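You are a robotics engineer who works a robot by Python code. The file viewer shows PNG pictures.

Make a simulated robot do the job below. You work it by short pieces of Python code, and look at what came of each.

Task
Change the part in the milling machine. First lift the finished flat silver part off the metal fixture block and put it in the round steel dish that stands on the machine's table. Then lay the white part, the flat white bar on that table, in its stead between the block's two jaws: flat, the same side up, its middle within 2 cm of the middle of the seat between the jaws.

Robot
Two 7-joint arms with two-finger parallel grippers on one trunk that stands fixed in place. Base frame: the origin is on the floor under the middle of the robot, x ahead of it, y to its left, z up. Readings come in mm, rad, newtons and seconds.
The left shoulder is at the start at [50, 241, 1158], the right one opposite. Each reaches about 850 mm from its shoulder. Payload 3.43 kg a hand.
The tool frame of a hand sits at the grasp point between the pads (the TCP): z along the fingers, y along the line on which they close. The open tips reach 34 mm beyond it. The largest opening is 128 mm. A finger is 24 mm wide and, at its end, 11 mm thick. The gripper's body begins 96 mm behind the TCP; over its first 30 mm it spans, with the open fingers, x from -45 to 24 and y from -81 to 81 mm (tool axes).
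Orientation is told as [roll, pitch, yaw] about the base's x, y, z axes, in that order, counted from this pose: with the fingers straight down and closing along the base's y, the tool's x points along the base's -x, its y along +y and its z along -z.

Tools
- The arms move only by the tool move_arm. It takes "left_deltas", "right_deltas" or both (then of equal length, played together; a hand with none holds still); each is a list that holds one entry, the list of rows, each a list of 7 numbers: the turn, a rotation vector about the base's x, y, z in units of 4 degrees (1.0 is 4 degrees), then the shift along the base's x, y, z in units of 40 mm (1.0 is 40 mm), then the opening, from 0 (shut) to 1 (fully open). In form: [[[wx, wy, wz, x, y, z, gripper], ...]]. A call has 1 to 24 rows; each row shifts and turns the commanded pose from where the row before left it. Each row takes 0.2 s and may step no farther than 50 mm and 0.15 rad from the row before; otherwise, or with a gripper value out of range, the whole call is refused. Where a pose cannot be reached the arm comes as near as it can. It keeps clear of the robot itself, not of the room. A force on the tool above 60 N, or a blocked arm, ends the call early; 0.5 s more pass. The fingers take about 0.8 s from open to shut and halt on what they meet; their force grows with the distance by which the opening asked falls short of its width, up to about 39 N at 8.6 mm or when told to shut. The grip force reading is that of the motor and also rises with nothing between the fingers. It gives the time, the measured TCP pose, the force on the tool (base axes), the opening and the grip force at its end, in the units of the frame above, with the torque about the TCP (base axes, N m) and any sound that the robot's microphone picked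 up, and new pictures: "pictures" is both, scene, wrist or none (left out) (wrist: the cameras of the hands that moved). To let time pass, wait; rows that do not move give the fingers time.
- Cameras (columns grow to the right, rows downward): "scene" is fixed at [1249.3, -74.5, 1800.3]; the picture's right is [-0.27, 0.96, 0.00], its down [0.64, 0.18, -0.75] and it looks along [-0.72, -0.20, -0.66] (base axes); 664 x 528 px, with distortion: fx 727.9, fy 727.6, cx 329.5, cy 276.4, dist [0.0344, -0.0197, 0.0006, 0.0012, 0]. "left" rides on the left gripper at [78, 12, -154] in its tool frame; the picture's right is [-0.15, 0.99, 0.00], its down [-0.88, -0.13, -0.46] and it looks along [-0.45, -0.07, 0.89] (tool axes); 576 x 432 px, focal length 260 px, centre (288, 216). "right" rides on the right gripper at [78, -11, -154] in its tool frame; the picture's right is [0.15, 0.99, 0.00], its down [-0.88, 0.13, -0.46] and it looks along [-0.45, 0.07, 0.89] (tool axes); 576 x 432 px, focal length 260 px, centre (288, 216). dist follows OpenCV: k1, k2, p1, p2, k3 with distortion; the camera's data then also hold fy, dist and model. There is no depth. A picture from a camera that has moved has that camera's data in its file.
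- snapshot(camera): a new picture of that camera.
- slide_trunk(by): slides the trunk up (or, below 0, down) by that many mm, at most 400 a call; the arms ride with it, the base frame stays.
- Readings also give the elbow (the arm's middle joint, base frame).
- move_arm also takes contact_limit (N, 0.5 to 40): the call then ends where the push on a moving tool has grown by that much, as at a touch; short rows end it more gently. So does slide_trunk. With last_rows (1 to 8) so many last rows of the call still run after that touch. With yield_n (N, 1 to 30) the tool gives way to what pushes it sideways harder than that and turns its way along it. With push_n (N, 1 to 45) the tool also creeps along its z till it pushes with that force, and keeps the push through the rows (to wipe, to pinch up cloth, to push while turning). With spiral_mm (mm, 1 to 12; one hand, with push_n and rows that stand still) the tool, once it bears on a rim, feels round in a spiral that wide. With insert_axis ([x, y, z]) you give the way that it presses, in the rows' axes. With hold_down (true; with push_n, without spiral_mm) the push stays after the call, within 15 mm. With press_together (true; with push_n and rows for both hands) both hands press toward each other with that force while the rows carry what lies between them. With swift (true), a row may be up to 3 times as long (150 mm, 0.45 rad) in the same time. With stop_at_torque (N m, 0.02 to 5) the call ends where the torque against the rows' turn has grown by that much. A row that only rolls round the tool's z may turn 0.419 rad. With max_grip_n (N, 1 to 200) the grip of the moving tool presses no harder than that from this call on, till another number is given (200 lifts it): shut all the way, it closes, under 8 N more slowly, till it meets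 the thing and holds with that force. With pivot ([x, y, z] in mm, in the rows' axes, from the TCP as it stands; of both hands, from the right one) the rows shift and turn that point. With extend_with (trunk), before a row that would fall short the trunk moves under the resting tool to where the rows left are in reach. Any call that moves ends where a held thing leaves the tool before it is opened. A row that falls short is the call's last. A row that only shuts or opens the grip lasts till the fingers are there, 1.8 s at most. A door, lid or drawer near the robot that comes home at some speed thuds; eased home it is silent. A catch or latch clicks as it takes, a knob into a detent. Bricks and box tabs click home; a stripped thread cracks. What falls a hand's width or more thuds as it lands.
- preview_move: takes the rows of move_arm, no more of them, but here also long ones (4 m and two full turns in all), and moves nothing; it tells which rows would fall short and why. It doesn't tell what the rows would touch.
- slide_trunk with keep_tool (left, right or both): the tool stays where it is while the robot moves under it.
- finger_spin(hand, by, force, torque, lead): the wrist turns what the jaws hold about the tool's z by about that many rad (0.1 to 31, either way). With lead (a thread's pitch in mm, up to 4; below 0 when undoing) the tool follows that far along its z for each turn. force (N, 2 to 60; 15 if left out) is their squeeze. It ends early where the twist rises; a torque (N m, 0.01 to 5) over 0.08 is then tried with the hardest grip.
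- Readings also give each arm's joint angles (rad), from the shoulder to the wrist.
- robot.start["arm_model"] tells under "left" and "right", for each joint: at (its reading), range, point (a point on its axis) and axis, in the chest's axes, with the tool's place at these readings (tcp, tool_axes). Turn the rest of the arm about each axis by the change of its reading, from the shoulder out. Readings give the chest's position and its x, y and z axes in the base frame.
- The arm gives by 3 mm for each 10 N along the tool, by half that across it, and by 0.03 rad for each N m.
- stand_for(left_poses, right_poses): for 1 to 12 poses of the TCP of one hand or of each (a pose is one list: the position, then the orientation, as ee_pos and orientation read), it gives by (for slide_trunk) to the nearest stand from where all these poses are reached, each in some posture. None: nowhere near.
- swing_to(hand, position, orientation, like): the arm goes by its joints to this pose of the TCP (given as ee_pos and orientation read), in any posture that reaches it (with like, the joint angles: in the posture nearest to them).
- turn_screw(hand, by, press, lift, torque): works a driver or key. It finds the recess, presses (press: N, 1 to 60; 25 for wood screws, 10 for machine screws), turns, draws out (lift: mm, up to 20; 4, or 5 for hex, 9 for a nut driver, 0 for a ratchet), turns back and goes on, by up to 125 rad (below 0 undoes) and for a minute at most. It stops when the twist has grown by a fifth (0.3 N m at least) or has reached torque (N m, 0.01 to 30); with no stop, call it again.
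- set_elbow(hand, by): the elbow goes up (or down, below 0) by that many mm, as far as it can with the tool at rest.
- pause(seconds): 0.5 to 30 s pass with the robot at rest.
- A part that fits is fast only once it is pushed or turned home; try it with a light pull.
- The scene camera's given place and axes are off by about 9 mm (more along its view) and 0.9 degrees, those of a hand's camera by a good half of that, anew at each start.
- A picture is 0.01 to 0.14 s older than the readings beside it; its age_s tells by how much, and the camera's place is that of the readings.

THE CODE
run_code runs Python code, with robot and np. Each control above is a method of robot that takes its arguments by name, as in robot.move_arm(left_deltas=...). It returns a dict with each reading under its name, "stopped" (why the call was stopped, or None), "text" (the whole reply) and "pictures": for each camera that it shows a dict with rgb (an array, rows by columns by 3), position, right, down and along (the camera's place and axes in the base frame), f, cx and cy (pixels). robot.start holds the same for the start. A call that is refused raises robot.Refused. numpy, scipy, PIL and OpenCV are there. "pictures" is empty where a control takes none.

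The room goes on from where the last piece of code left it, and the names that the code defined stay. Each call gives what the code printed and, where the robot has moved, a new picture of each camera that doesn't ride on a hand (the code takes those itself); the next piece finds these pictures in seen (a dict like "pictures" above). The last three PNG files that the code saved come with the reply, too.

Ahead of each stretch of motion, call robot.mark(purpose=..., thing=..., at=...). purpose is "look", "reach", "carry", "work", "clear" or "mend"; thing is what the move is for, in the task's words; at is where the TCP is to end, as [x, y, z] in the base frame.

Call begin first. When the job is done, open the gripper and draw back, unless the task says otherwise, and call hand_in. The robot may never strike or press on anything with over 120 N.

Request:
begin()

```text
The code runs in /workdir/runs/start0.
t: 0.0
left_ee_pos: [370.1, -41.6, 1134.0]
left_orientation: [0.0, 0.001, 0.002]
left_ft_force: [-0.2, -0.2, -1.2]
left_moment: [-0.01, -0.02, 0.0]
left_opening: 128.1
left_grasp_force: 0.1
left_joint angles: [2.124, 0.091, -1.532, 1.482, 2.115, -1.696, 1.436]
left_elbow: [313.3, 249.9, 1325.6]
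right_ee_pos: [369.4, -484.8, 1176.6]
right_orientation: [0.001, 0.0, -0.001]
right_ft_force: [0.0, 0.0, -0.2]
right_moment: [0.01, -0.01, 0.02]
right_opening: 128.0
right_grasp_force: 0.0
right_joint angles: [2.068, -0.176, 1.349, 1.492, 1.08, 1.887, 1.689]
right_elbow: [318.4, -207.0, 1311.1]
trunk travel left (down, up): [-330.0, 71.0]
chest position: [-1.1, -0.4, 1157.4]
chest axes: [[1.0, 0.0002, 0.0], [-0.0002, 1.0, 0.0], [0.0, 0.0, 1.0]]
at 0 s; pictures: scene
```

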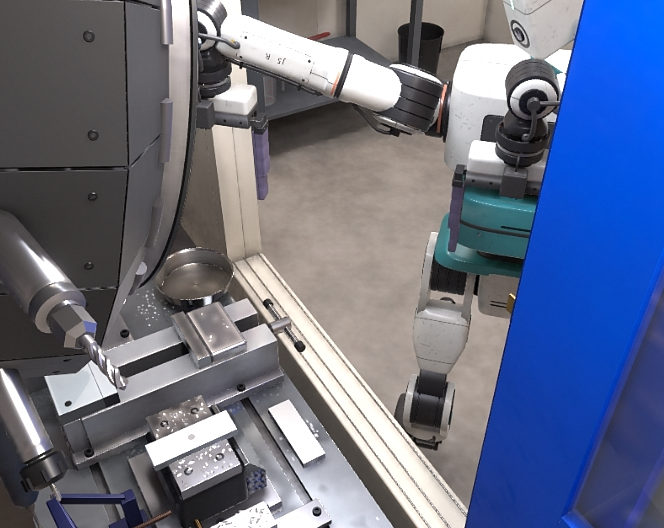

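```python
from PIL import Image
import cv2
print(robot.start.keys())
print(robot.start['text'])
print(robot.start['arm_model'])
P={}
for c in ['scene','left','right']:
    r=robot.snapshot(camera=c)
    P[c]=r['pictures'][c]
    print({k:v for k,v in P[c].items() if k!='rgb'})
Image.fromarray(P['scene']['rgb']).resize((1328,1056),Image.LANCZOS).save('scene0.png')
Image.fromarray(P['left']['rgb']).resize((1152,864),Image.LANCZOS).save('left0.png')
Image.fromarray(P['right']['rgb']).resize((1152,864),Image.LANCZOS).save('right0.png')
```

```text
dict_keys(['stopped', 'text', 't', 'left_ee_pos', 'left_orientation', 'left_ft_force', 'left_moment', 'left_opening', 'left_grasp_force', 'left_joint angles', 'left_elbow', 'right_ee_pos', 'right_orientation', 'right_ft_force', 'right_moment', 'right_opening', 'right_grasp_force', 'right_joint angles', 'right_elbow', 'trunk travel left (down, up)', 'chest position', 'chest axes', 'pictures', 'arm_model'])
t: 0.0
left_ee_pos: [370.1, -41.6, 1134.0]
left_orientation: [0.0, 0.001, 0.002]
left_ft_force: [-0.2, -0.2, -1.2]
left_moment: [-0.01, -0.02, 0.0]
left_opening: 128.1
left_grasp_force: 0.1
left_joint angles: [2.124, 0.091, -1.532, 1.482, 2.115, -1.696, 1.436]
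left_elbow: [313.3, 249.9, 1325.6]
right_ee_pos: [369.4, -484.8, 1176.6]
right_orientation: [0.001, 0.0, -0.001]
right_ft_force: [0.0, 0.0, -0.2]
right_moment: [0.01, -0.01, 0.02]
right_opening: 128.0
right_grasp_force: 0.0
right_joint angles: [2.068, -0.176, 1.349, 1.492, 1.08, 1.887, 1.689]
right_elbow: [318.4, -207.0, 1311.1]
trunk travel left (down, up): [-330.0, 71.0]
chest position: [-1.1, -0.4, 1157.4]
chest axes: [[1.0, 0.0002, 0.0], [-0.0002, 1.0, 0.0], [0.0, 0.0, 1.0]]
{'left': {'at': [2.12389, 0.09111, -1.5331, 1.48196, 2.11551, -1.69698, 1.43728], 'range': [[-1.15192, 2.96706], [-0.40143, 2.56563], [-2.56563, 2.56563], [0.03491, 2.51327], [-2.86234, 2.86234], [-2.00713, 2.00713], [-3.00197, 3.00197]], 'point': [[50.0, 176.7, 0.0], [50.0, 241.1, 0.0], [128.8, 249.6, 48.7], [313.8, 249.5, 163.8], [343.3, 158.7, 186.1], [370.4, -41.9, 211.8], [370.4, -41.9, 156.8]], 'axis': [[0.0, -1.0, 0.0], [-0.5253, 0.0, 0.8509], [-0.8474, -0.091, -0.5231], [0.5279, -0.0376, -0.8485], [-0.1325, 0.9832, -0.1259], [-0.991, -0.1335, 0.0], [0.0, 0.0001, 1.0]], 'slides': [False, False, False, False, False, False, False], 'tcp': [370.3, -41.9, -24.2], 'tool_axes': [[-1.0, -0.0004, 0.0], [-0.0004, 1.0, -0.0001], [0.0, -0.0001, -1.0]]}, 'right': {'at': [2.06856, -0.17541, 1.34949, 1.49173, 1.08123, 1.886, 1.68965], 'range': [[-1.15192, 2.96706], [-0.40143, 2.56563], [-2.56563, 2.56563], [0.03491, 2.51327], [-2.86234, 2.86234], [-2.00713, 2.00713], [-3.00197, 3.00197]], 'point': [[50.0, -176.8, 0.0], [50.0, -241.2, 0.0], [130.5, -224.9, 43.7], [319.1, -206.3, 151.2], [347.1, -291.9, 190.0], [370.1, -484.4, 253.3], [370.1, -484.4, 198.3]], 'axis': [[0.0, -1.0, 0.0], [0.4775, 0.0, -0.8786], [0.8651, 0.1746, 0.4702], [0.4995, -0.2162, -0.8389], [0.1129, -0.9439, 0.3105], [0.9929, 0.1188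, 0.0001], [0.0001, -0.0005, -1.0]], 'slides': [False, False, False, False, False, False, False], 'tcp': [370.2, -484.5, 17.3], 'tool_axes': [[-1.0, -0.0002, -0.0001], [-0.0002, 1.0, -0.0005], [0.0001, -0.0005, -1.0]]}}
{'position': array([1249.3,  -74.5, 1800.3]), 'right': array([-0.2676,  0.9635,  0.    ]), 'down': array([ 0.6364,  0.1767, -0.7509]), 'along': array([-0.7235, -0.2009, -0.6605]), 'f': 727.9, 'cx': 329.5, 'cy': 276.4, 'fy': 727.6, 'dist': array([ 0.0344, -0.0197,  0.0006,  0.0012,  0.    ]), 'model': 'radial', 'age_s': 0.118}
{'position': array([ 292. ,  -29.8, 1288.7]), 'right': array([ 1.468e-01,  9.892e-01, -8.000e-04]), 'down': array([ 0.8801, -0.1302,  0.4565]), 'along': array([ 0.4514, -0.0676, -0.8897]), 'f': 259.9, 'cx': 288.0, 'cy': 216.0, 'age_s': 0.04}
{'position': array([ 292.1, -496.4, 1329.8]), 'right': array([-1.462e-01,  9.893e-01, -1.000e-04]), 'down': array([0.8803, 0.1302, 0.4561]), 'along': array([ 0.4512,  0.0666, -0.8899]), 'f': 259.9, 'cx': 288.0, 'cy': 216.0, 'age_s': 0.034}
at 0 s; pictures: scene0.png, left0.png, right0.png
```

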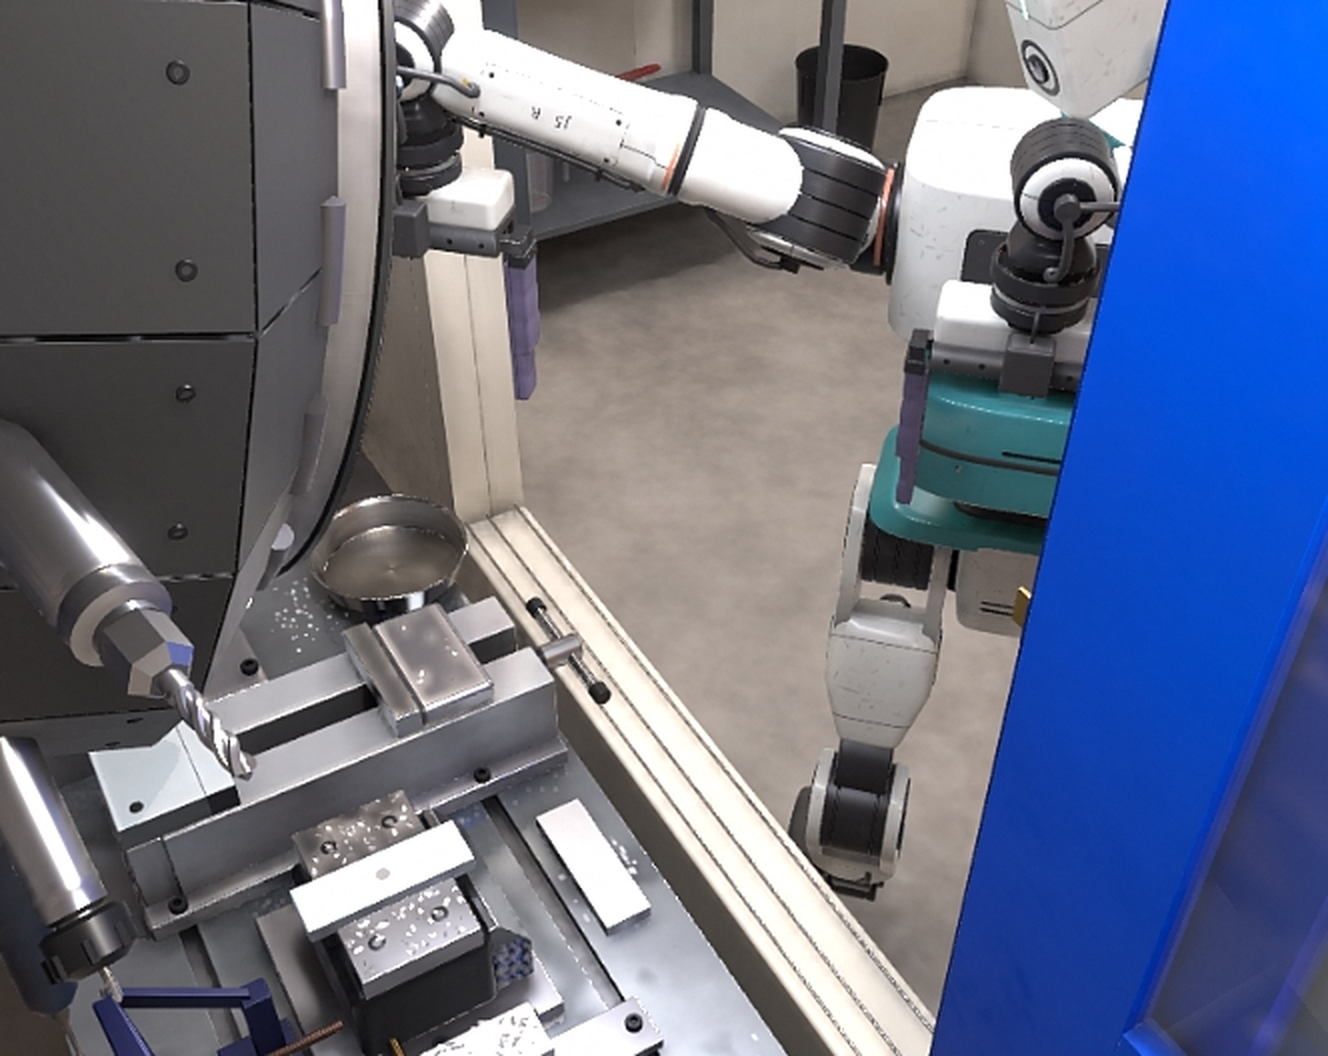

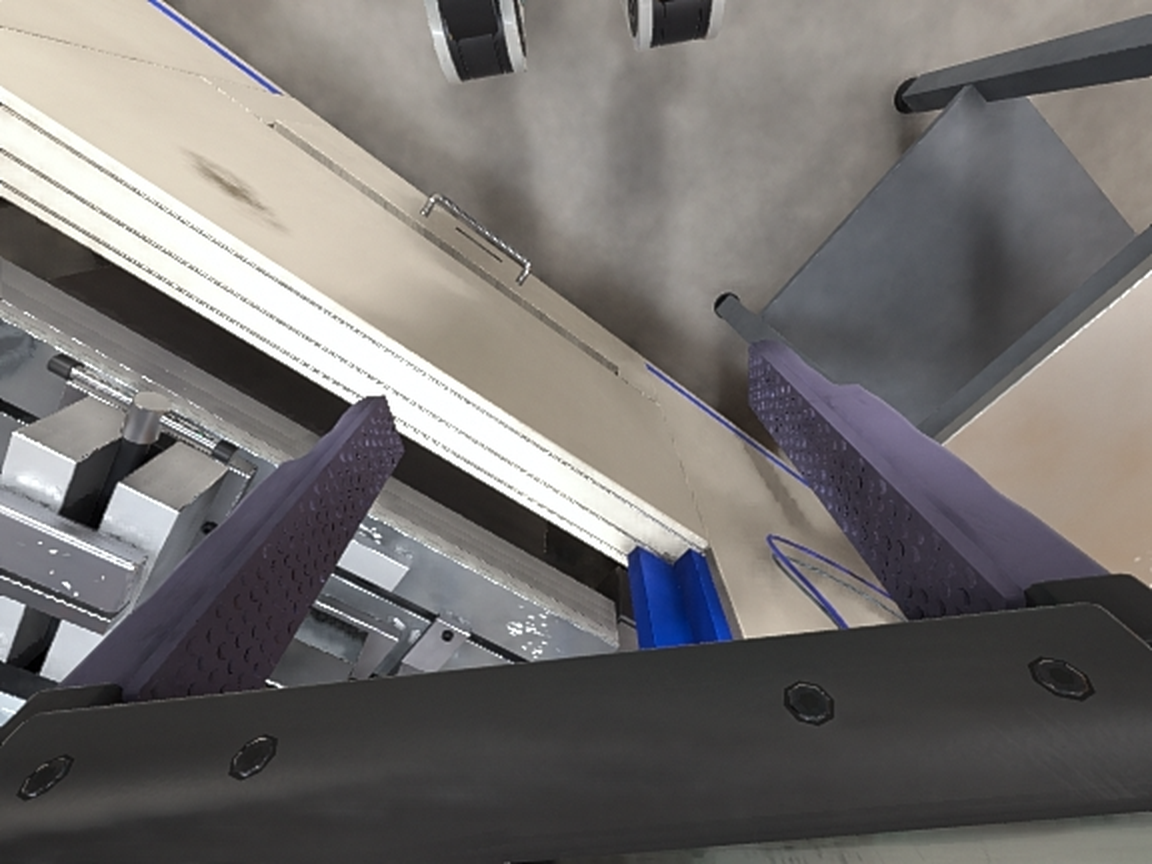

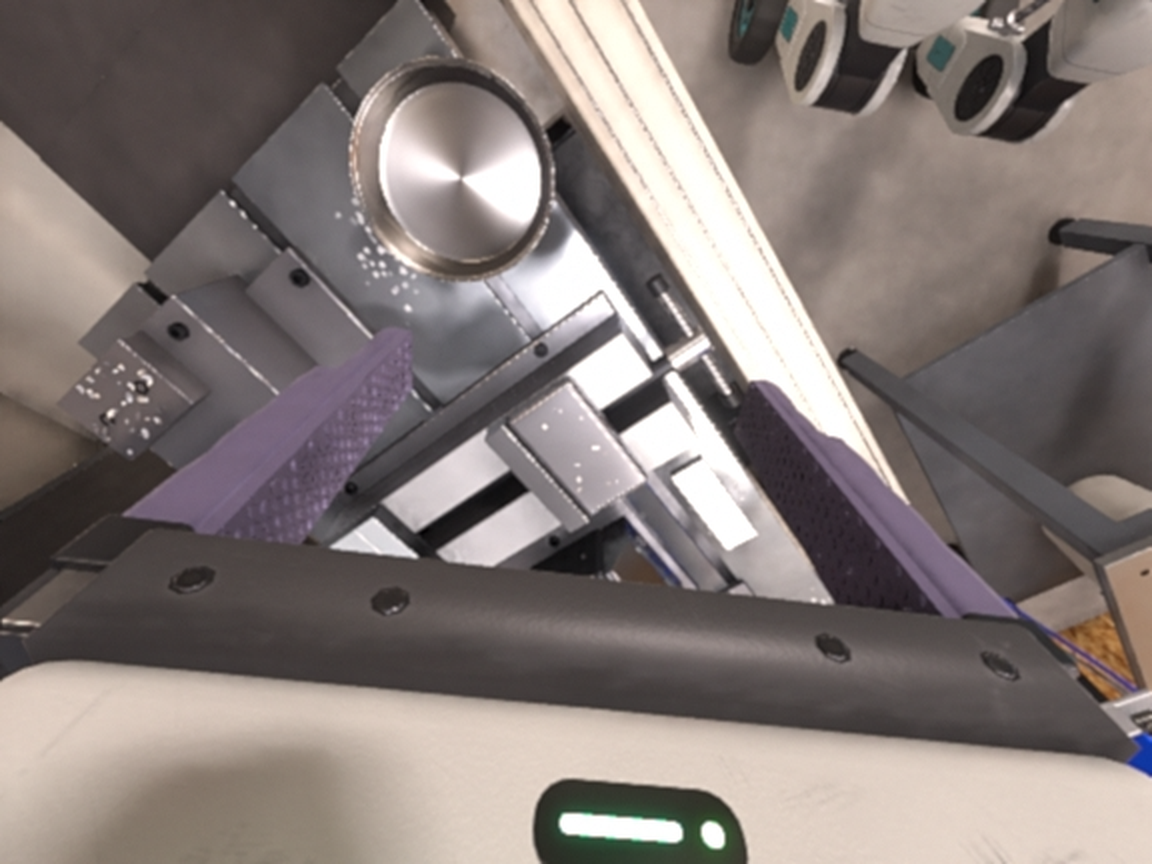

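```python
def crop(p,box,s,name,grid=True):
    im=Image.fromarray(p['rgb']).crop(box)
    im=im.resize((im.width*s,im.height*s),Image.BICUBIC)
    a=np.array(im).copy()
    if grid:
        st=10 if s>=6 else 20
        for x in range((box[0]//st+1)*st,box[2],st):
            X=int((x-box[0]+0.5)*s); cv2.line(a,(X,0),(X,8),(255,0,0),1); cv2.putText(a,str(x),(X-12,20),0,0.38,(255,255,0),1)
        for y in range((box[1]//st+1)*st,box[3],st):
            Y=int((y-box[1]+0.5)*s); cv2.line(a,(0,Y),(8,Y),(255,0,0),1); cv2.putText(a,str(y),(10,Y+4),0,0.38,(255,255,0),1)
    Image.fromarray(a).save(name)
def ray(p,uv):
    u,v=uv
    if 'dist' in p:
        K=np.array([[p['f'],0,p['cx']],[0,p['fy'],p['cy']],[0,0,1]])
        x,y=cv2.undistortPoints(np.array([[[u,v]]],float),K,np.array(p['dist']))[0,0]
    else:
        x,y=(u-p['cx'])/p['f'],(v-p['cy'])/p['f']
    d=p['along']+x*p['right']+y*p['down']
    return np.array(p['position'],float),d/np.linalg.norm(d)
def proj(p,X):
    X=np.atleast_2d(X).astype(float)-p['position']
    c=np.stack([X@p['right'],X@p['down'],X@p['along']],1)
    K=np.array([[p['f'],0,p['cx']],[0,p.get('fy',p['f']),p['cy']],[0,0,1]])
    uv,_=cv2.projectPoints(c,np.zeros(3),np.zeros(3),K,np.array(p.get('dist',np.zeros(5)),float))
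    return uv[:,0]
def atz(p,uv,z):
    o,d=ray(p,uv); return o+d*(z-o[2])/d[2]
def tri(*obs):
    A=np.zeros((3,3));b=np.zeros(3)
    rs=[ray(p,uv) for p,uv in obs]
    for o,d in rs:
        M=np.eye(3)-np.outer(d,d);A+=M;b+=M@o
    X=np.linalg.solve(A,b)
    return X,[float(np.linalg.norm(np.cross(X-o,d)).round(1)) for o,d in rs]
np.set_printoptions(precision=1,suppress=True)
crop(P['scene'],(120,370,340,528),6,'a.png')
crop(P['right'],(230,130,420,310),6,'b.png')
crop(P['left'],(0,160,260,360),5,'c.png')
```

```text
at 0 s; pictures: a.png, b.png, c.png
```

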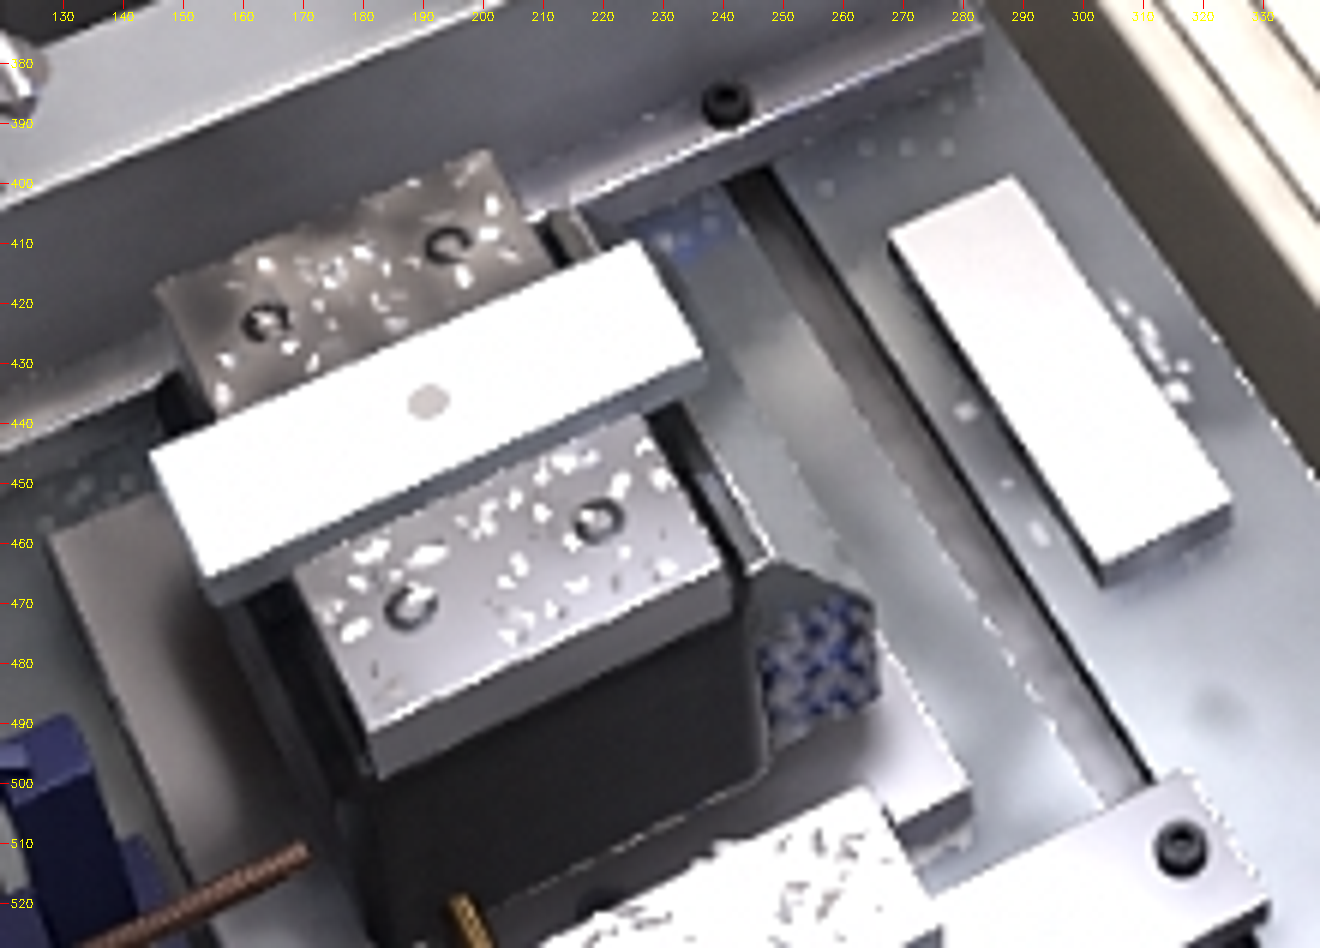

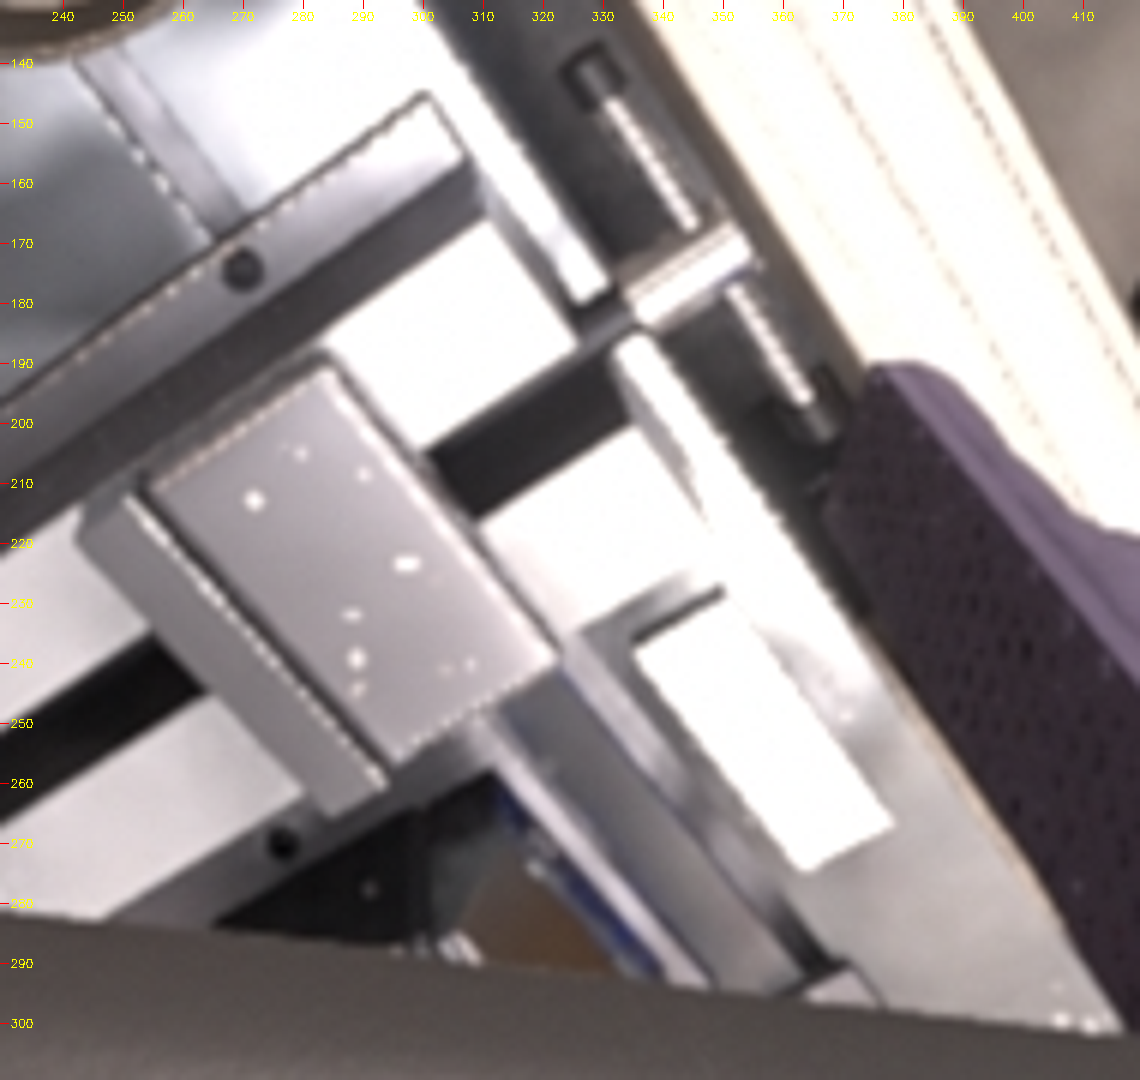

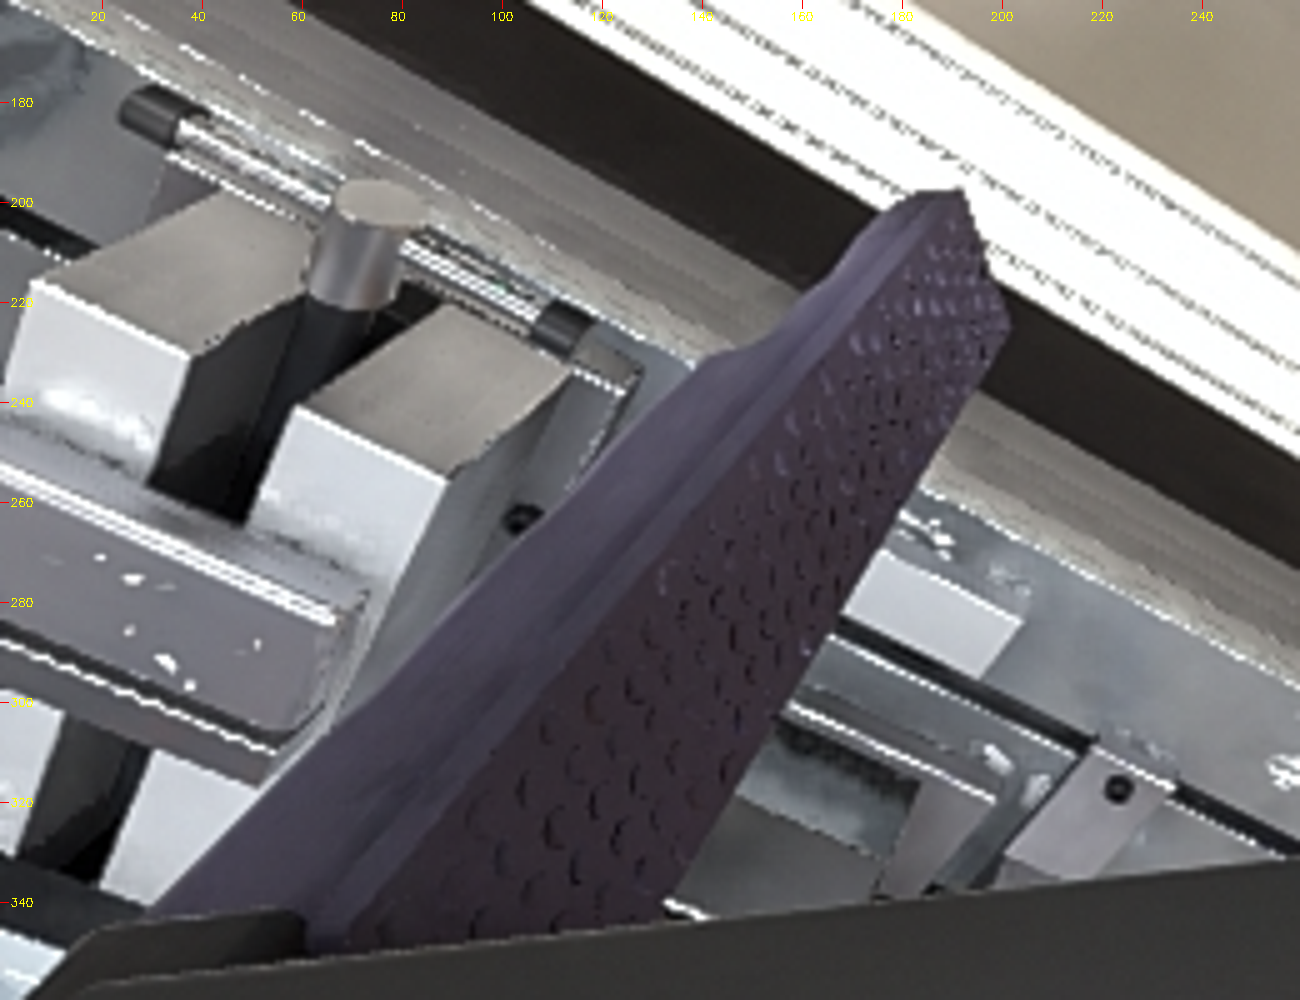

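```python
S,L,R=P['scene'],P['left'],P['right']
def px(box,s,x,y): return (box[0]+x/s-0.5,box[1]+y/s-0.5)
a=lambda x,y:px((120,370),6,x,y); b=lambda x,y:px((230,130),6,x,y); c=lambda x,y:px((0,160),5,x,y)
F={
'bar1':[(S,a(889,232)),(R,b(633,652))],
'bar2':[(S,a(1013,176)),(R,b(727,598))],
'bar3':[(S,a(1231,497)),(R,b(896,824)),(L,c(1022,621))],
'bar4':[(S,a(1103,565)),(R,b(803,873)),(L,c(977,678))],
'screwV':[(S,a(727,103)),(R,b(283,843)),(L,c(522,519))],
'screwC':[(S,a(1182,846)),(L,c(1118,790))],
'viseTopCornerNear':[(S,(554/2-.5,679/2-.5)),(L,c(447,478))],
'viseTopCornerFar':[(S,(494/2-.5,597/2-.5)),(L,c(32,283)),(R,b(485,222))],
'knob1':[(S,(535/2-.5,605/2-.5)),(L,c(160,115)),(R,b(592,75))],
'knob2':[(S,(600/2-.5,692/2-.5)),(L,c(562,328)),(R,b(817,418))],
'dishC':[(S,(392/2-.5,566/2-.5)),(R,(461/2-.5,178/2-.5))],
}
for k,v in F.items(): print(k,*tri(*v))
crop(S,(130,230,320,370),7,'a.png')
crop(R,(150,10,310,160),7,'b.png')
crop(S,(0,180,200,528),4,'c.png')
```

```text
bar1 [ 563.6 -362.6  871. ] [5.0, 5.0]
bar2 [ 537.2 -336.4  872.2] [5.0, 5.0]
bar3 [ 623.1 -252.   877.8] [4.3, 7.8, 5.1]
bar4 [ 650.4 -278.5  877.4] [3.5, 7.6, 5.6]
screwV [ 573.3 -436.8  908.7] [27.7, 56.9, 37.3]
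screwC [ 725.2 -238.8  882.5] [0.2, 0.2]
viseTopCornerNear [ 486.5 -376.1  950.2] [1.8, 1.8]
viseTopCornerFar [ 402.  -453.5  951.4] [7.1, 5.8, 7.9]
knob1 [ 368.2 -428.9  915.6] [6.9, 3.6, 7.7]
knob2 [ 454.3 -342.8  915.5] [5.9, 3.3, 7.2]
dishC [ 315.8 -592.8  870.7] [6.7, 6.7]
at 0 s; pictures: a.png, b.png, c.png
```

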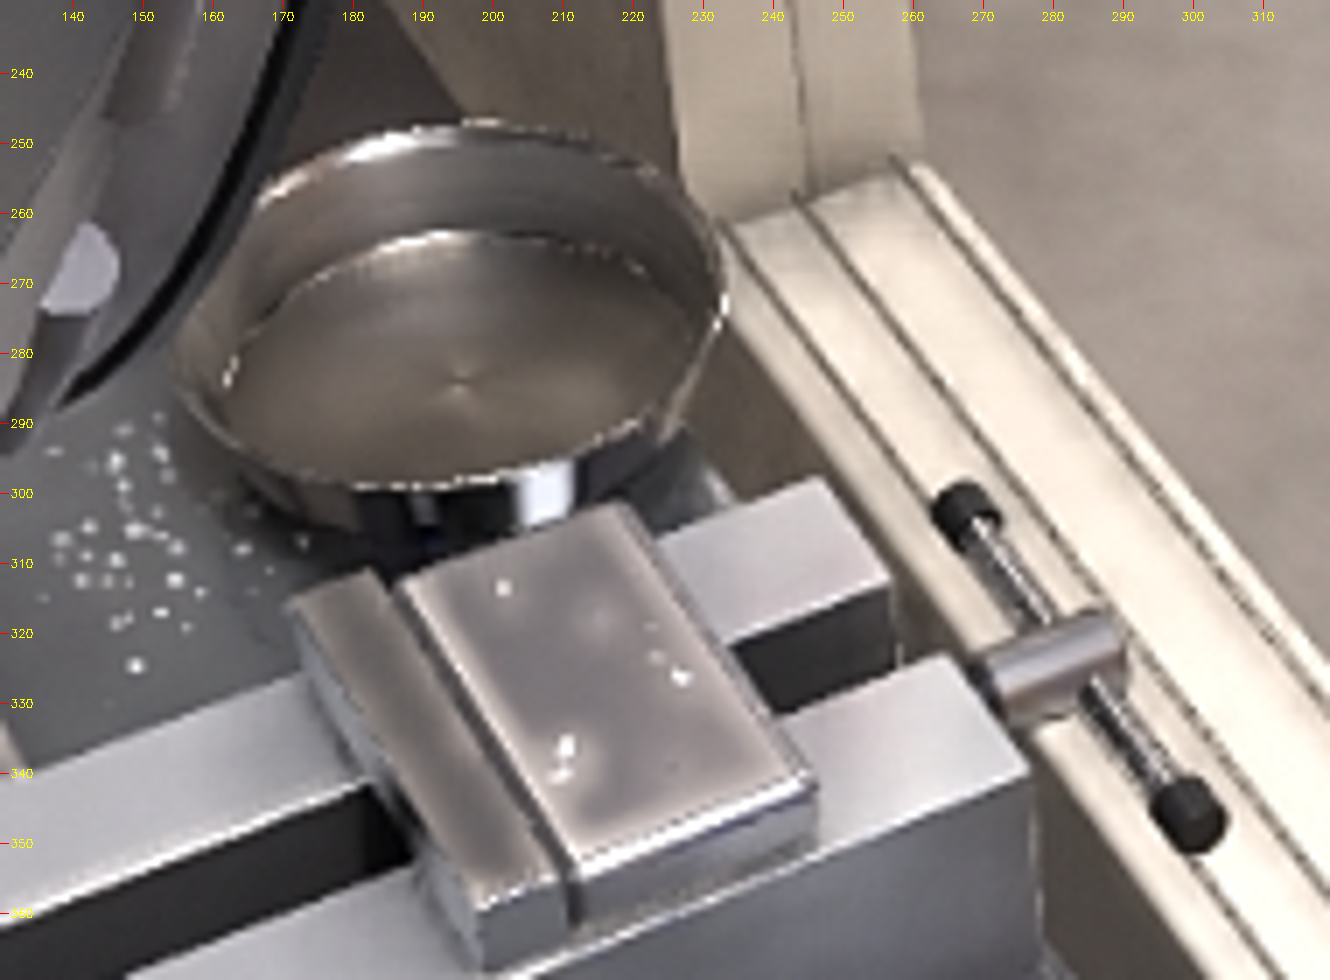

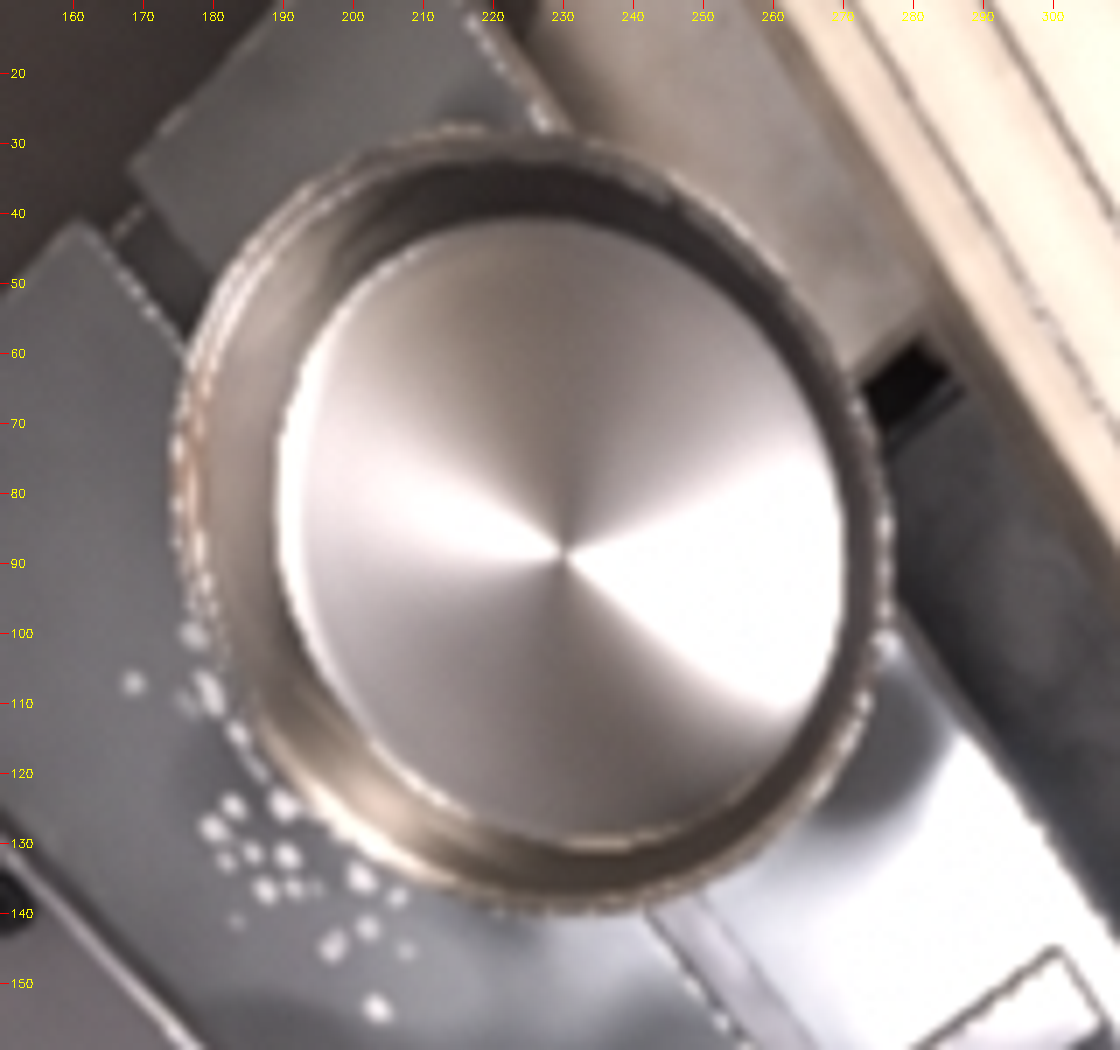

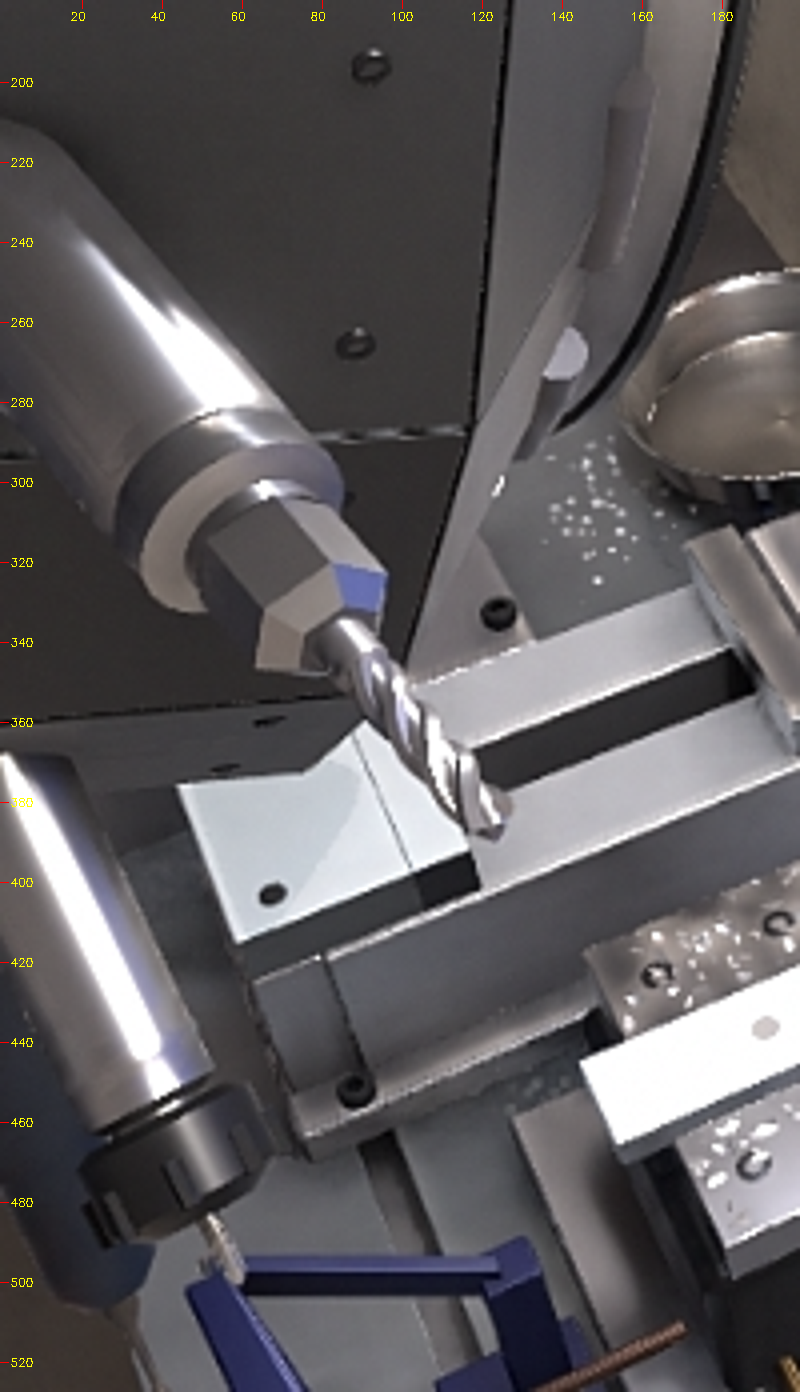

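```python
crop(S,(180,0,300,220),5,'a.png')
crop(S,(420,40,580,270),5,'b.png')
crop(S,(0,0,240,400),3,'c.png')
```

```text
at 0 s; pictures: a.png, b.png, c.png
```

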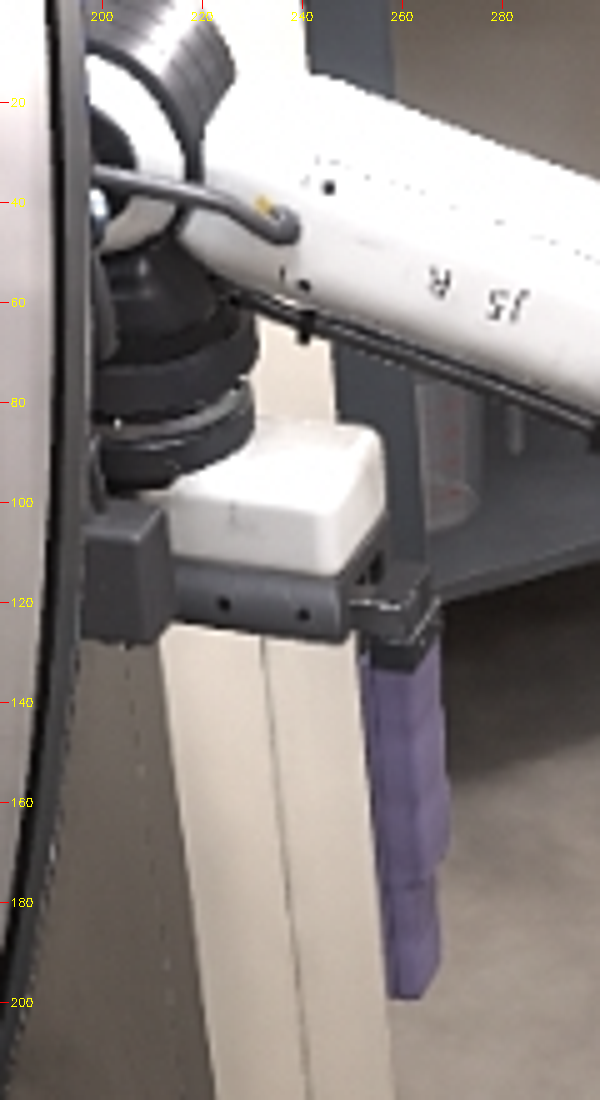

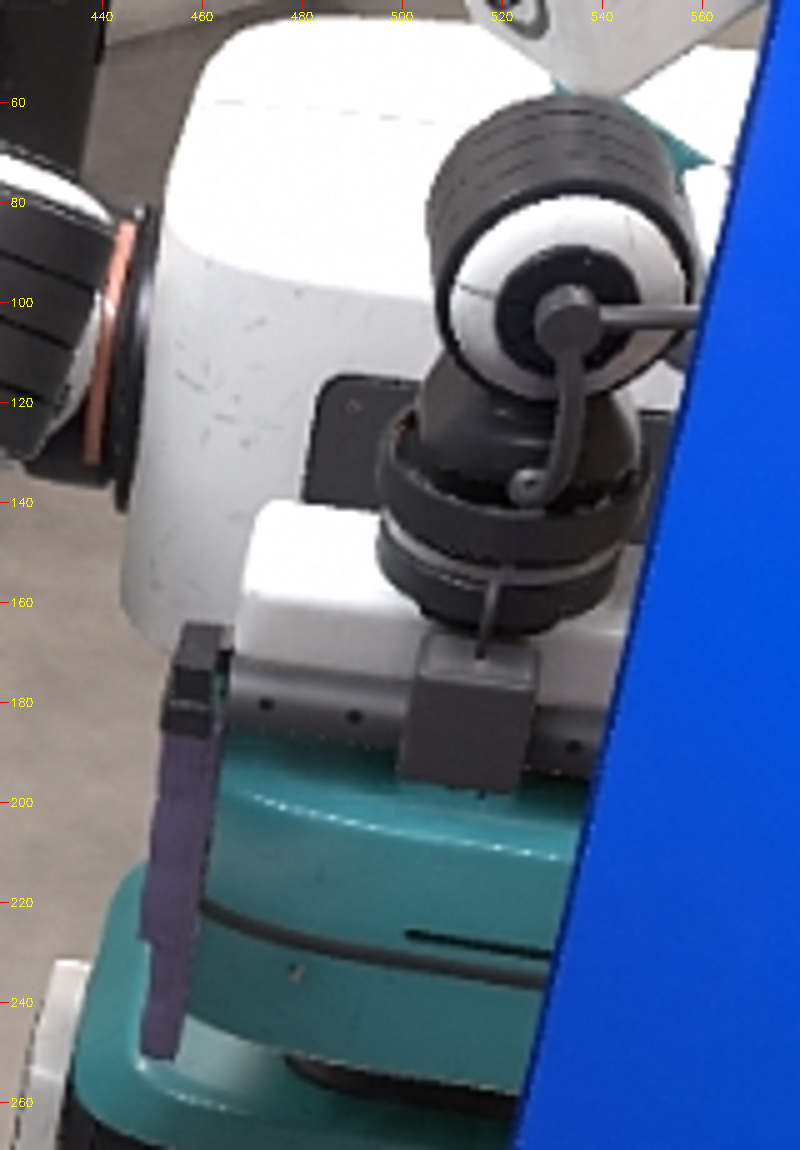

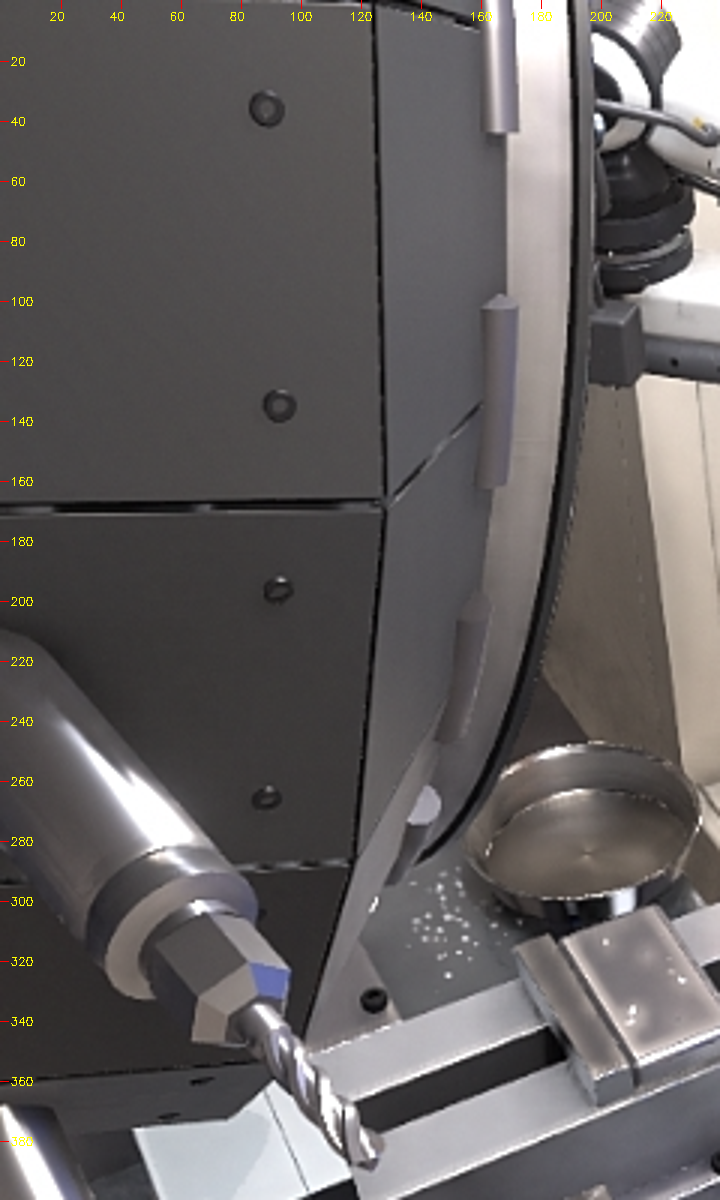

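```python
from scipy.spatial.transform import Rotation as Rot
from scipy.optimize import least_squares
a2=lambda x,y:px((130,230),7,x,y); b2=lambda x,y:px((150,10),7,x,y); c2=lambda x,y:px((0,180),4,x,y)
h=lambda x,y:(x/2-.5,y/2-.5)
OB={
'bar1':[('S',a(889,232)),('R',b(633,652))],
'bar2':[('S',a(1013,176)),('R',b(727,598))],
'bar3':[('S',a(1231,497)),('R',b(894,824)),('L',c(1022,621))],
'bar4':[('S',a(1103,565)),('R',b(803,872)),('L',c(977,678))],
'screwV':[('S',a(727,103)),('L',c(522,519))],
'screwC':[('S',a(1182,846)),('L',c(1118,790))],
'vN':[('S',a2(1030,770)),('L',c(447,478))],
'vN2':[('S',a2(945,652)),('L',c(296,408))],
'vF2':[('S',a2(891,579)),('L',c(190,357)),('R',b(578,343))],
'vF':[('S',a2(817,477)),('L',c(32,283)),('R',b(485,222))],
'knob1':[('S',a2(967,514)),('L',c(160,115)),('R',b(592,75))],
'knob2':[('S',a2(1190,814)),('L',c(562,328)),('R',b(817,418))],
'dishC':[('S',a2(460,385)),('R',b2(564,556))],
'chip1':[('S',a2(503,588)),('R',b(254,499))],
'chip2':[('S',a2(682,677)),('R',b(406,563)),('L',c(133,579))],
'chip3':[('S',a2(567,746)),('R',b(357,657)),('L',c(166,662))],
'chip4':[('S',a2(136,666)),('R',b2(377,1008))],
'screwF':[('S',c2(498,611)),('R',h(299,277))],
}
KN=[((369.4+9,-484.8+69.5,1176.6-34),'S',(260.5,199)),((370.1+9,-41.6-69.5,1100),'S',(451.5,251))]
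CAM={'S':S,'L':L,'R':R}; CK={'S':0,'L':1,'R':2}
def adj(p,e):
    q=dict(p); M=np.stack([p['right'],p['down'],p['along']],1)
    q['position']=p['position']+M@e[:3]
    M2=M@Rot.from_rotvec(e[3:]).as_matrix()
    q['right'],q['down'],q['along']=M2.T
    return q
def BA(OB,KN,CAM,CK,extra=None,verbose=True):
    names=list(OB)
    X0=np.array([tri(*[(CAM[k],uv) for k,uv in OB[n]])[0] for n in names])
    sg=np.array([[5,5,8,.009,.009,.009],[3,3,4,.005,.005,.005],[3,3,4,.005,.005,.005]])
    def res(x):
        E=x[:18].reshape(3,6);X=x[18:].reshape(-1,3)
        C={k:adj(CAM[k],E[CK[k]]*sg[CK[k]]) for k in CAM}
        r=[E.ravel()]
        for n,Xi in zip(names,X):
            for k,uv in OB[n]: r.append((proj(C[k],Xi)[0]-uv)/0.5)
        for Xk,k,uv in KN: r.append((proj(C[k],np.array(Xk))[0]-uv)/1.2)
        if extra: r.append(np.array(extra(dict(zip(names,X)))))
        return np.concatenate(r)
    s=least_squares(res,np.r_[np.zeros(18),X0.ravel()],loss='soft_l1',f_scale=2)
    E=s.x[:18].reshape(3,6)*sg;X=dict(zip(names,s.x[18:].reshape(-1,3)))
    C={k:adj(CAM[k],E[CK[k]]) for k in CAM}
    if verbose:
        print('cost',s.cost);print(E[:,:3],np.degrees(E[:,3:]).round(2).tolist())
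        for n in names: print(n,X[n],toM(X[n]),[ (k,(proj(C[k],X[n])[0]-uv).round(1).tolist()) for k,uv in OB[n]])
        for Xk,k,uv in KN: print(proj(C[k],np.array(Xk))[0]-uv)
    return E,X,C
U=np.array([1,1,0])/2**.5; W=np.array([1,-1,0])/2**.5
def toM(X): return np.array([X@U,X@W,X[2]])
def toB(m): return m[0]*U+m[1]*W+np.array([0,0,m[2]])
def ex(X):
    return [(X['bar1'][2]-X[k][2])/.3 for k in('bar2','bar3','bar4')]+[(X['vN'][2]-X[k][2])/.3 for k in('vN2','vF','vF2')]+[(X['knob1'][2]-X['knob2'][2])/.5]
E,X,C=BA(OB,KN,CAM,CK,ex)
```

```text
cost 129.63853065667837
[[ 6.5 -0.1 -7.4]
 [-0.3 -1.4 13.8]
 [-2.2  2.1  2.8]] [[-0.04, 0.25, 0.97], [0.23, 0.24, 0.22], [-0.18, 0.09, 0.11]]
bar1 [ 565.3 -359.4  872.8] [145.6 653.9 872.8] [('S', [-0.0, -0.1]), ('R', [0.0, 0.1])]
bar2 [ 539.3 -332.8  872.8] [146.  616.7 872.8] [('S', [-0.1, 0.1]), ('R', [0.1, -0.1])]
bar3 [ 624.1 -248.4  872.8] [265.7 617.  872.8] [('S', [0.2, 0.1]), ('R', [-0.2, 0.1]), ('L', [-0.2, -0.1])]
bar4 [ 651.  -274.8  872.8] [266.  654.6 872.8] [('S', [-0.1, -0.2]), ('R', [-0.1, 0.2]), ('L', [0.2, -0.0])]
screwV [ 541.2 -413.2  881.9] [ 90.5 674.8 881.9] [('S', [0.1, 0.1]), ('L', [-0.1, 0.0])]
screwC [ 721.4 -234.7  873.6] [344.2 676.1 873.6] [('S', [0.0, 0.0]), ('L', [-0.1, 0.0])]
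vN [ 483.2 -365.7  947. ] [ 83.1 600.3 947. ] [('S', [0.3, -0.1]), ('L', [-0.2, 0.3])]
vN2 [ 452.2 -397.1  947. ] [ 39.  600.6 947. ] [('S', [0.1, 0.3]), ('L', [-0.2, -0.1])]
vF2 [ 431.2 -417.8  947. ] [  9.5 600.3 947. ] [('S', [0.2, 0.1]), ('L', [-0.1, -0.2]), ('R', [-0.1, 0.2])]
vF [ 402.3 -447.6  947. ] [-32. 601. 947.] [('S', [-0.1, 0.4]), ('L', [-0.0, -0.1]), ('R', [0.1, -0.1])]
knob1 [ 369.4 -422.   910.8] [-37.2 559.6 910.8] [('S', [-0.1, 0.1]), ('L', [-0.1, 0.3]), ('R', [0.2, -0.2])]
knob2 [ 455.2 -337.   910.9] [ 83.5 560.2 910.9] [('S', [0.1, -0.2]), ('L', [0.4, 0.5]), ('R', [-0.3, -0.7])]
dishC [ 318.7 -586.   875. ] [-189.   639.7  875. ] [('S', [0.4, 0.0]), ('R', [-0.3, 0.1])]
chip1 [ 477.1 -496.3  968.9] [-13.6 688.4 968.9] [('S', [0.3, 0.0]), ('R', [-0.3, 0.1])]
chip2 [ 491.  -453.3  967.4] [ 26.7 667.7 967.4] [('S', [-3.7, -1.7]), ('R', [0.4, 0.2]), ('L', [0.8, -0.3])]
chip3 [ 521.6 -462.7  968.5] [ 41.7 696.  968.5] [('S', [0.2, 0.2]), ('R', [-0.1, 0.4]), ('L', [-0.2, -0.3])]
chip4 [ 430.5 -631.2  864.2] [-142.   750.7  864.2] [('S', [0.6, 0.1]), ('R', [-0.6, 0.1])]
screwF [ 423.  -712.3  818.1] [-204.6  802.8  818.1] [('S', [-8.0, -0.4]), ('R', [17.8, -0.3])]
[-0.5  1.1]
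[0.2 0.3]
at 0 s; pictures: none, as the robot has not moved
```

```python
OB.pop('screwF'); OB['chip2']=OB['chip2'][1:]
E,X,C=BA(OB,KN,CAM,CK,ex)
Sc=C['S']
sil=[a(149,455),a(637,239),a(702,352),a(205,581)]
for z in (940,960,980,1000,1020):
    q=np.array([toM(atz(Sc,uv,z)) for uv in sil]); print(z,q[:,:2].ravel(),'len',np.linalg.norm(q[0]-q[1]).round(1),np.linalg.norm(q[2]-q[3]).round(1),'wid',np.linalg.norm(q[1]-q[2]).round(1),np.linalg.norm(q[0]-q[3]).round(1))
print('base plate',[toM(atz(Sc,uv,878)) for uv in (a(46,528),a(970,785),a(572,205))])
print('plate bottom',toM(atz(Sc,a(972,820),863)))
print('bar bottom',toM(atz(Sc,a(1233,520),863)),toM(atz(Sc,a(1105,589),863)))
```

```text
cost 11.563806214902105
[[ 4.2  1.2 -5.4]
 [ 1.  -2.  12.8]
 [-1.   2.3  0.1]] [[0.01, 0.37, 0.68], [0.22, 0.26, 0.23], [-0.17, -0.01, -0.02]]
bar1 [ 565.3 -358.2  872.8] [146.4 653.  872.8] [('S', [-0.1, -0.1]), ('R', [0.2, 0.1])]
bar2 [ 539.1 -331.7  872.8] [146.7 615.7 872.8] [('S', [-0.2, 0.0]), ('R', [0.2, -0.1])]
bar3 [ 623.7 -247.2  872.9] [266.3 615.8 872.9] [('S', [0.2, 0.2]), ('R', [-0.2, 0.0]), ('L', [-0.2, -0.2])]
bar4 [ 650.7 -273.5  872.8] [266.7 653.5 872.8] [('S', [-0.2, -0.1]), ('R', [0.0, 0.1]), ('L', [0.2, -0.1])]
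screwV [ 541.1 -412.   881.6] [ 91.3 673.9 881.6] [('S', [-0.0, -0.0]), ('L', [0.0, -0.0])]
screwC [ 721.  -233.2  874.1] [344.9 674.7 874.1] [('S', [0.1, 0.0]), ('L', [-0.1, 0.0])]
vN [ 483.1 -365.   946.4] [ 83.5 599.7 946.4] [('S', [0.2, -0.1]), ('L', [-0.1, 0.2])]
vN2 [ 452.1 -396.5  946.5] [ 39.3 600.  946.5] [('S', [0.1, 0.2]), ('L', [-0.1, -0.1])]
vF2 [ 431.  -417.2  946.4] [  9.8 599.7 946.4] [('S', [0.2, -0.1]), ('L', [0.0, -0.2]), ('R', [-0.2, 0.3])]
vF [ 402.  -447.   946.5] [-31.8 600.4 946.5] [('S', [-0.2, 0.1]), ('L', [0.1, -0.1]), ('R', [0.0, -0.1])]
knob1 [ 368.8 -421.4  910.2] [-37.1 558.8 910.2] [('S', [-0.1, -0.1]), ('L', [-0.1, 0.2]), ('R', [0.2, -0.0])]
knob2 [ 454.8 -336.1  910.3] [ 83.9 559.3 910.3] [('S', [0.1, -0.1]), ('L', [0.4, 0.4]), ('R', [-0.4, -0.7])]
dishC [ 317.6 -586.6  872.5] [-190.2  639.4  872.5] [('S', [-0.0, -0.0]), ('R', [0.0, -0.0])]
chip1 [ 477.5 -495.7  968. ] [-12.9 688.2 968. ] [('S', [0.1, 0.0]), ('R', [-0.1, 0.0])]
chip2 [ 490.7 -453.4  967.7] [ 26.4 667.6 967.7] [('R', [-0.0, 0.1]), ('L', [-0.0, -0.1])]
chip3 [ 521.8 -462.   968.1] [ 42.3 695.7 968.1] [('S', [0.0, -0.1]), ('R', [-0.1, 0.2]), ('L', [0.0, -0.2])]
chip4 [ 430.3 -631.3  862.3] [-142.2  750.7  862.3] [('S', [-0.1, -0.0]), ('R', [0.1, -0.0])]
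[-0.2  0.5]
[0.5 0.7]
940 [167.  853.6 167.  728.  206.3 728.5 206.9 854.1] len 125.6 125.6 wid 39.4 39.9
960 [182.5 855.4 182.5 732.8 221.  733.2 221.6 856. ] len 122.6 122.7 wid 38.5 39.0
980 [198.1 857.3 198.  737.6 235.6 738.  236.2 857.8] len 119.7 119.8 wid 37.6 38.1
1000 [213.6 859.2 213.5 742.4 250.2 742.8 250.8 859.7] len 116.8 116.9 wid 36.6 37.2
1020 [229.1 861.1 229.1 747.2 264.8 747.6 265.4 861.6] len 113.9 114.0 wid 35.7 36.2
base plate [array([126.7, 877.1, 878. ]), array([307.7, 711.4, 878. ]), array([ 99.5, 723.5, 878. ])]
plate bottom [307.7 711.6 863. ]
bar bottom [266.  615.5 863. ] [267.4 653.4 863. ]
at 0 s; pictures: none, as the robot has not moved
```

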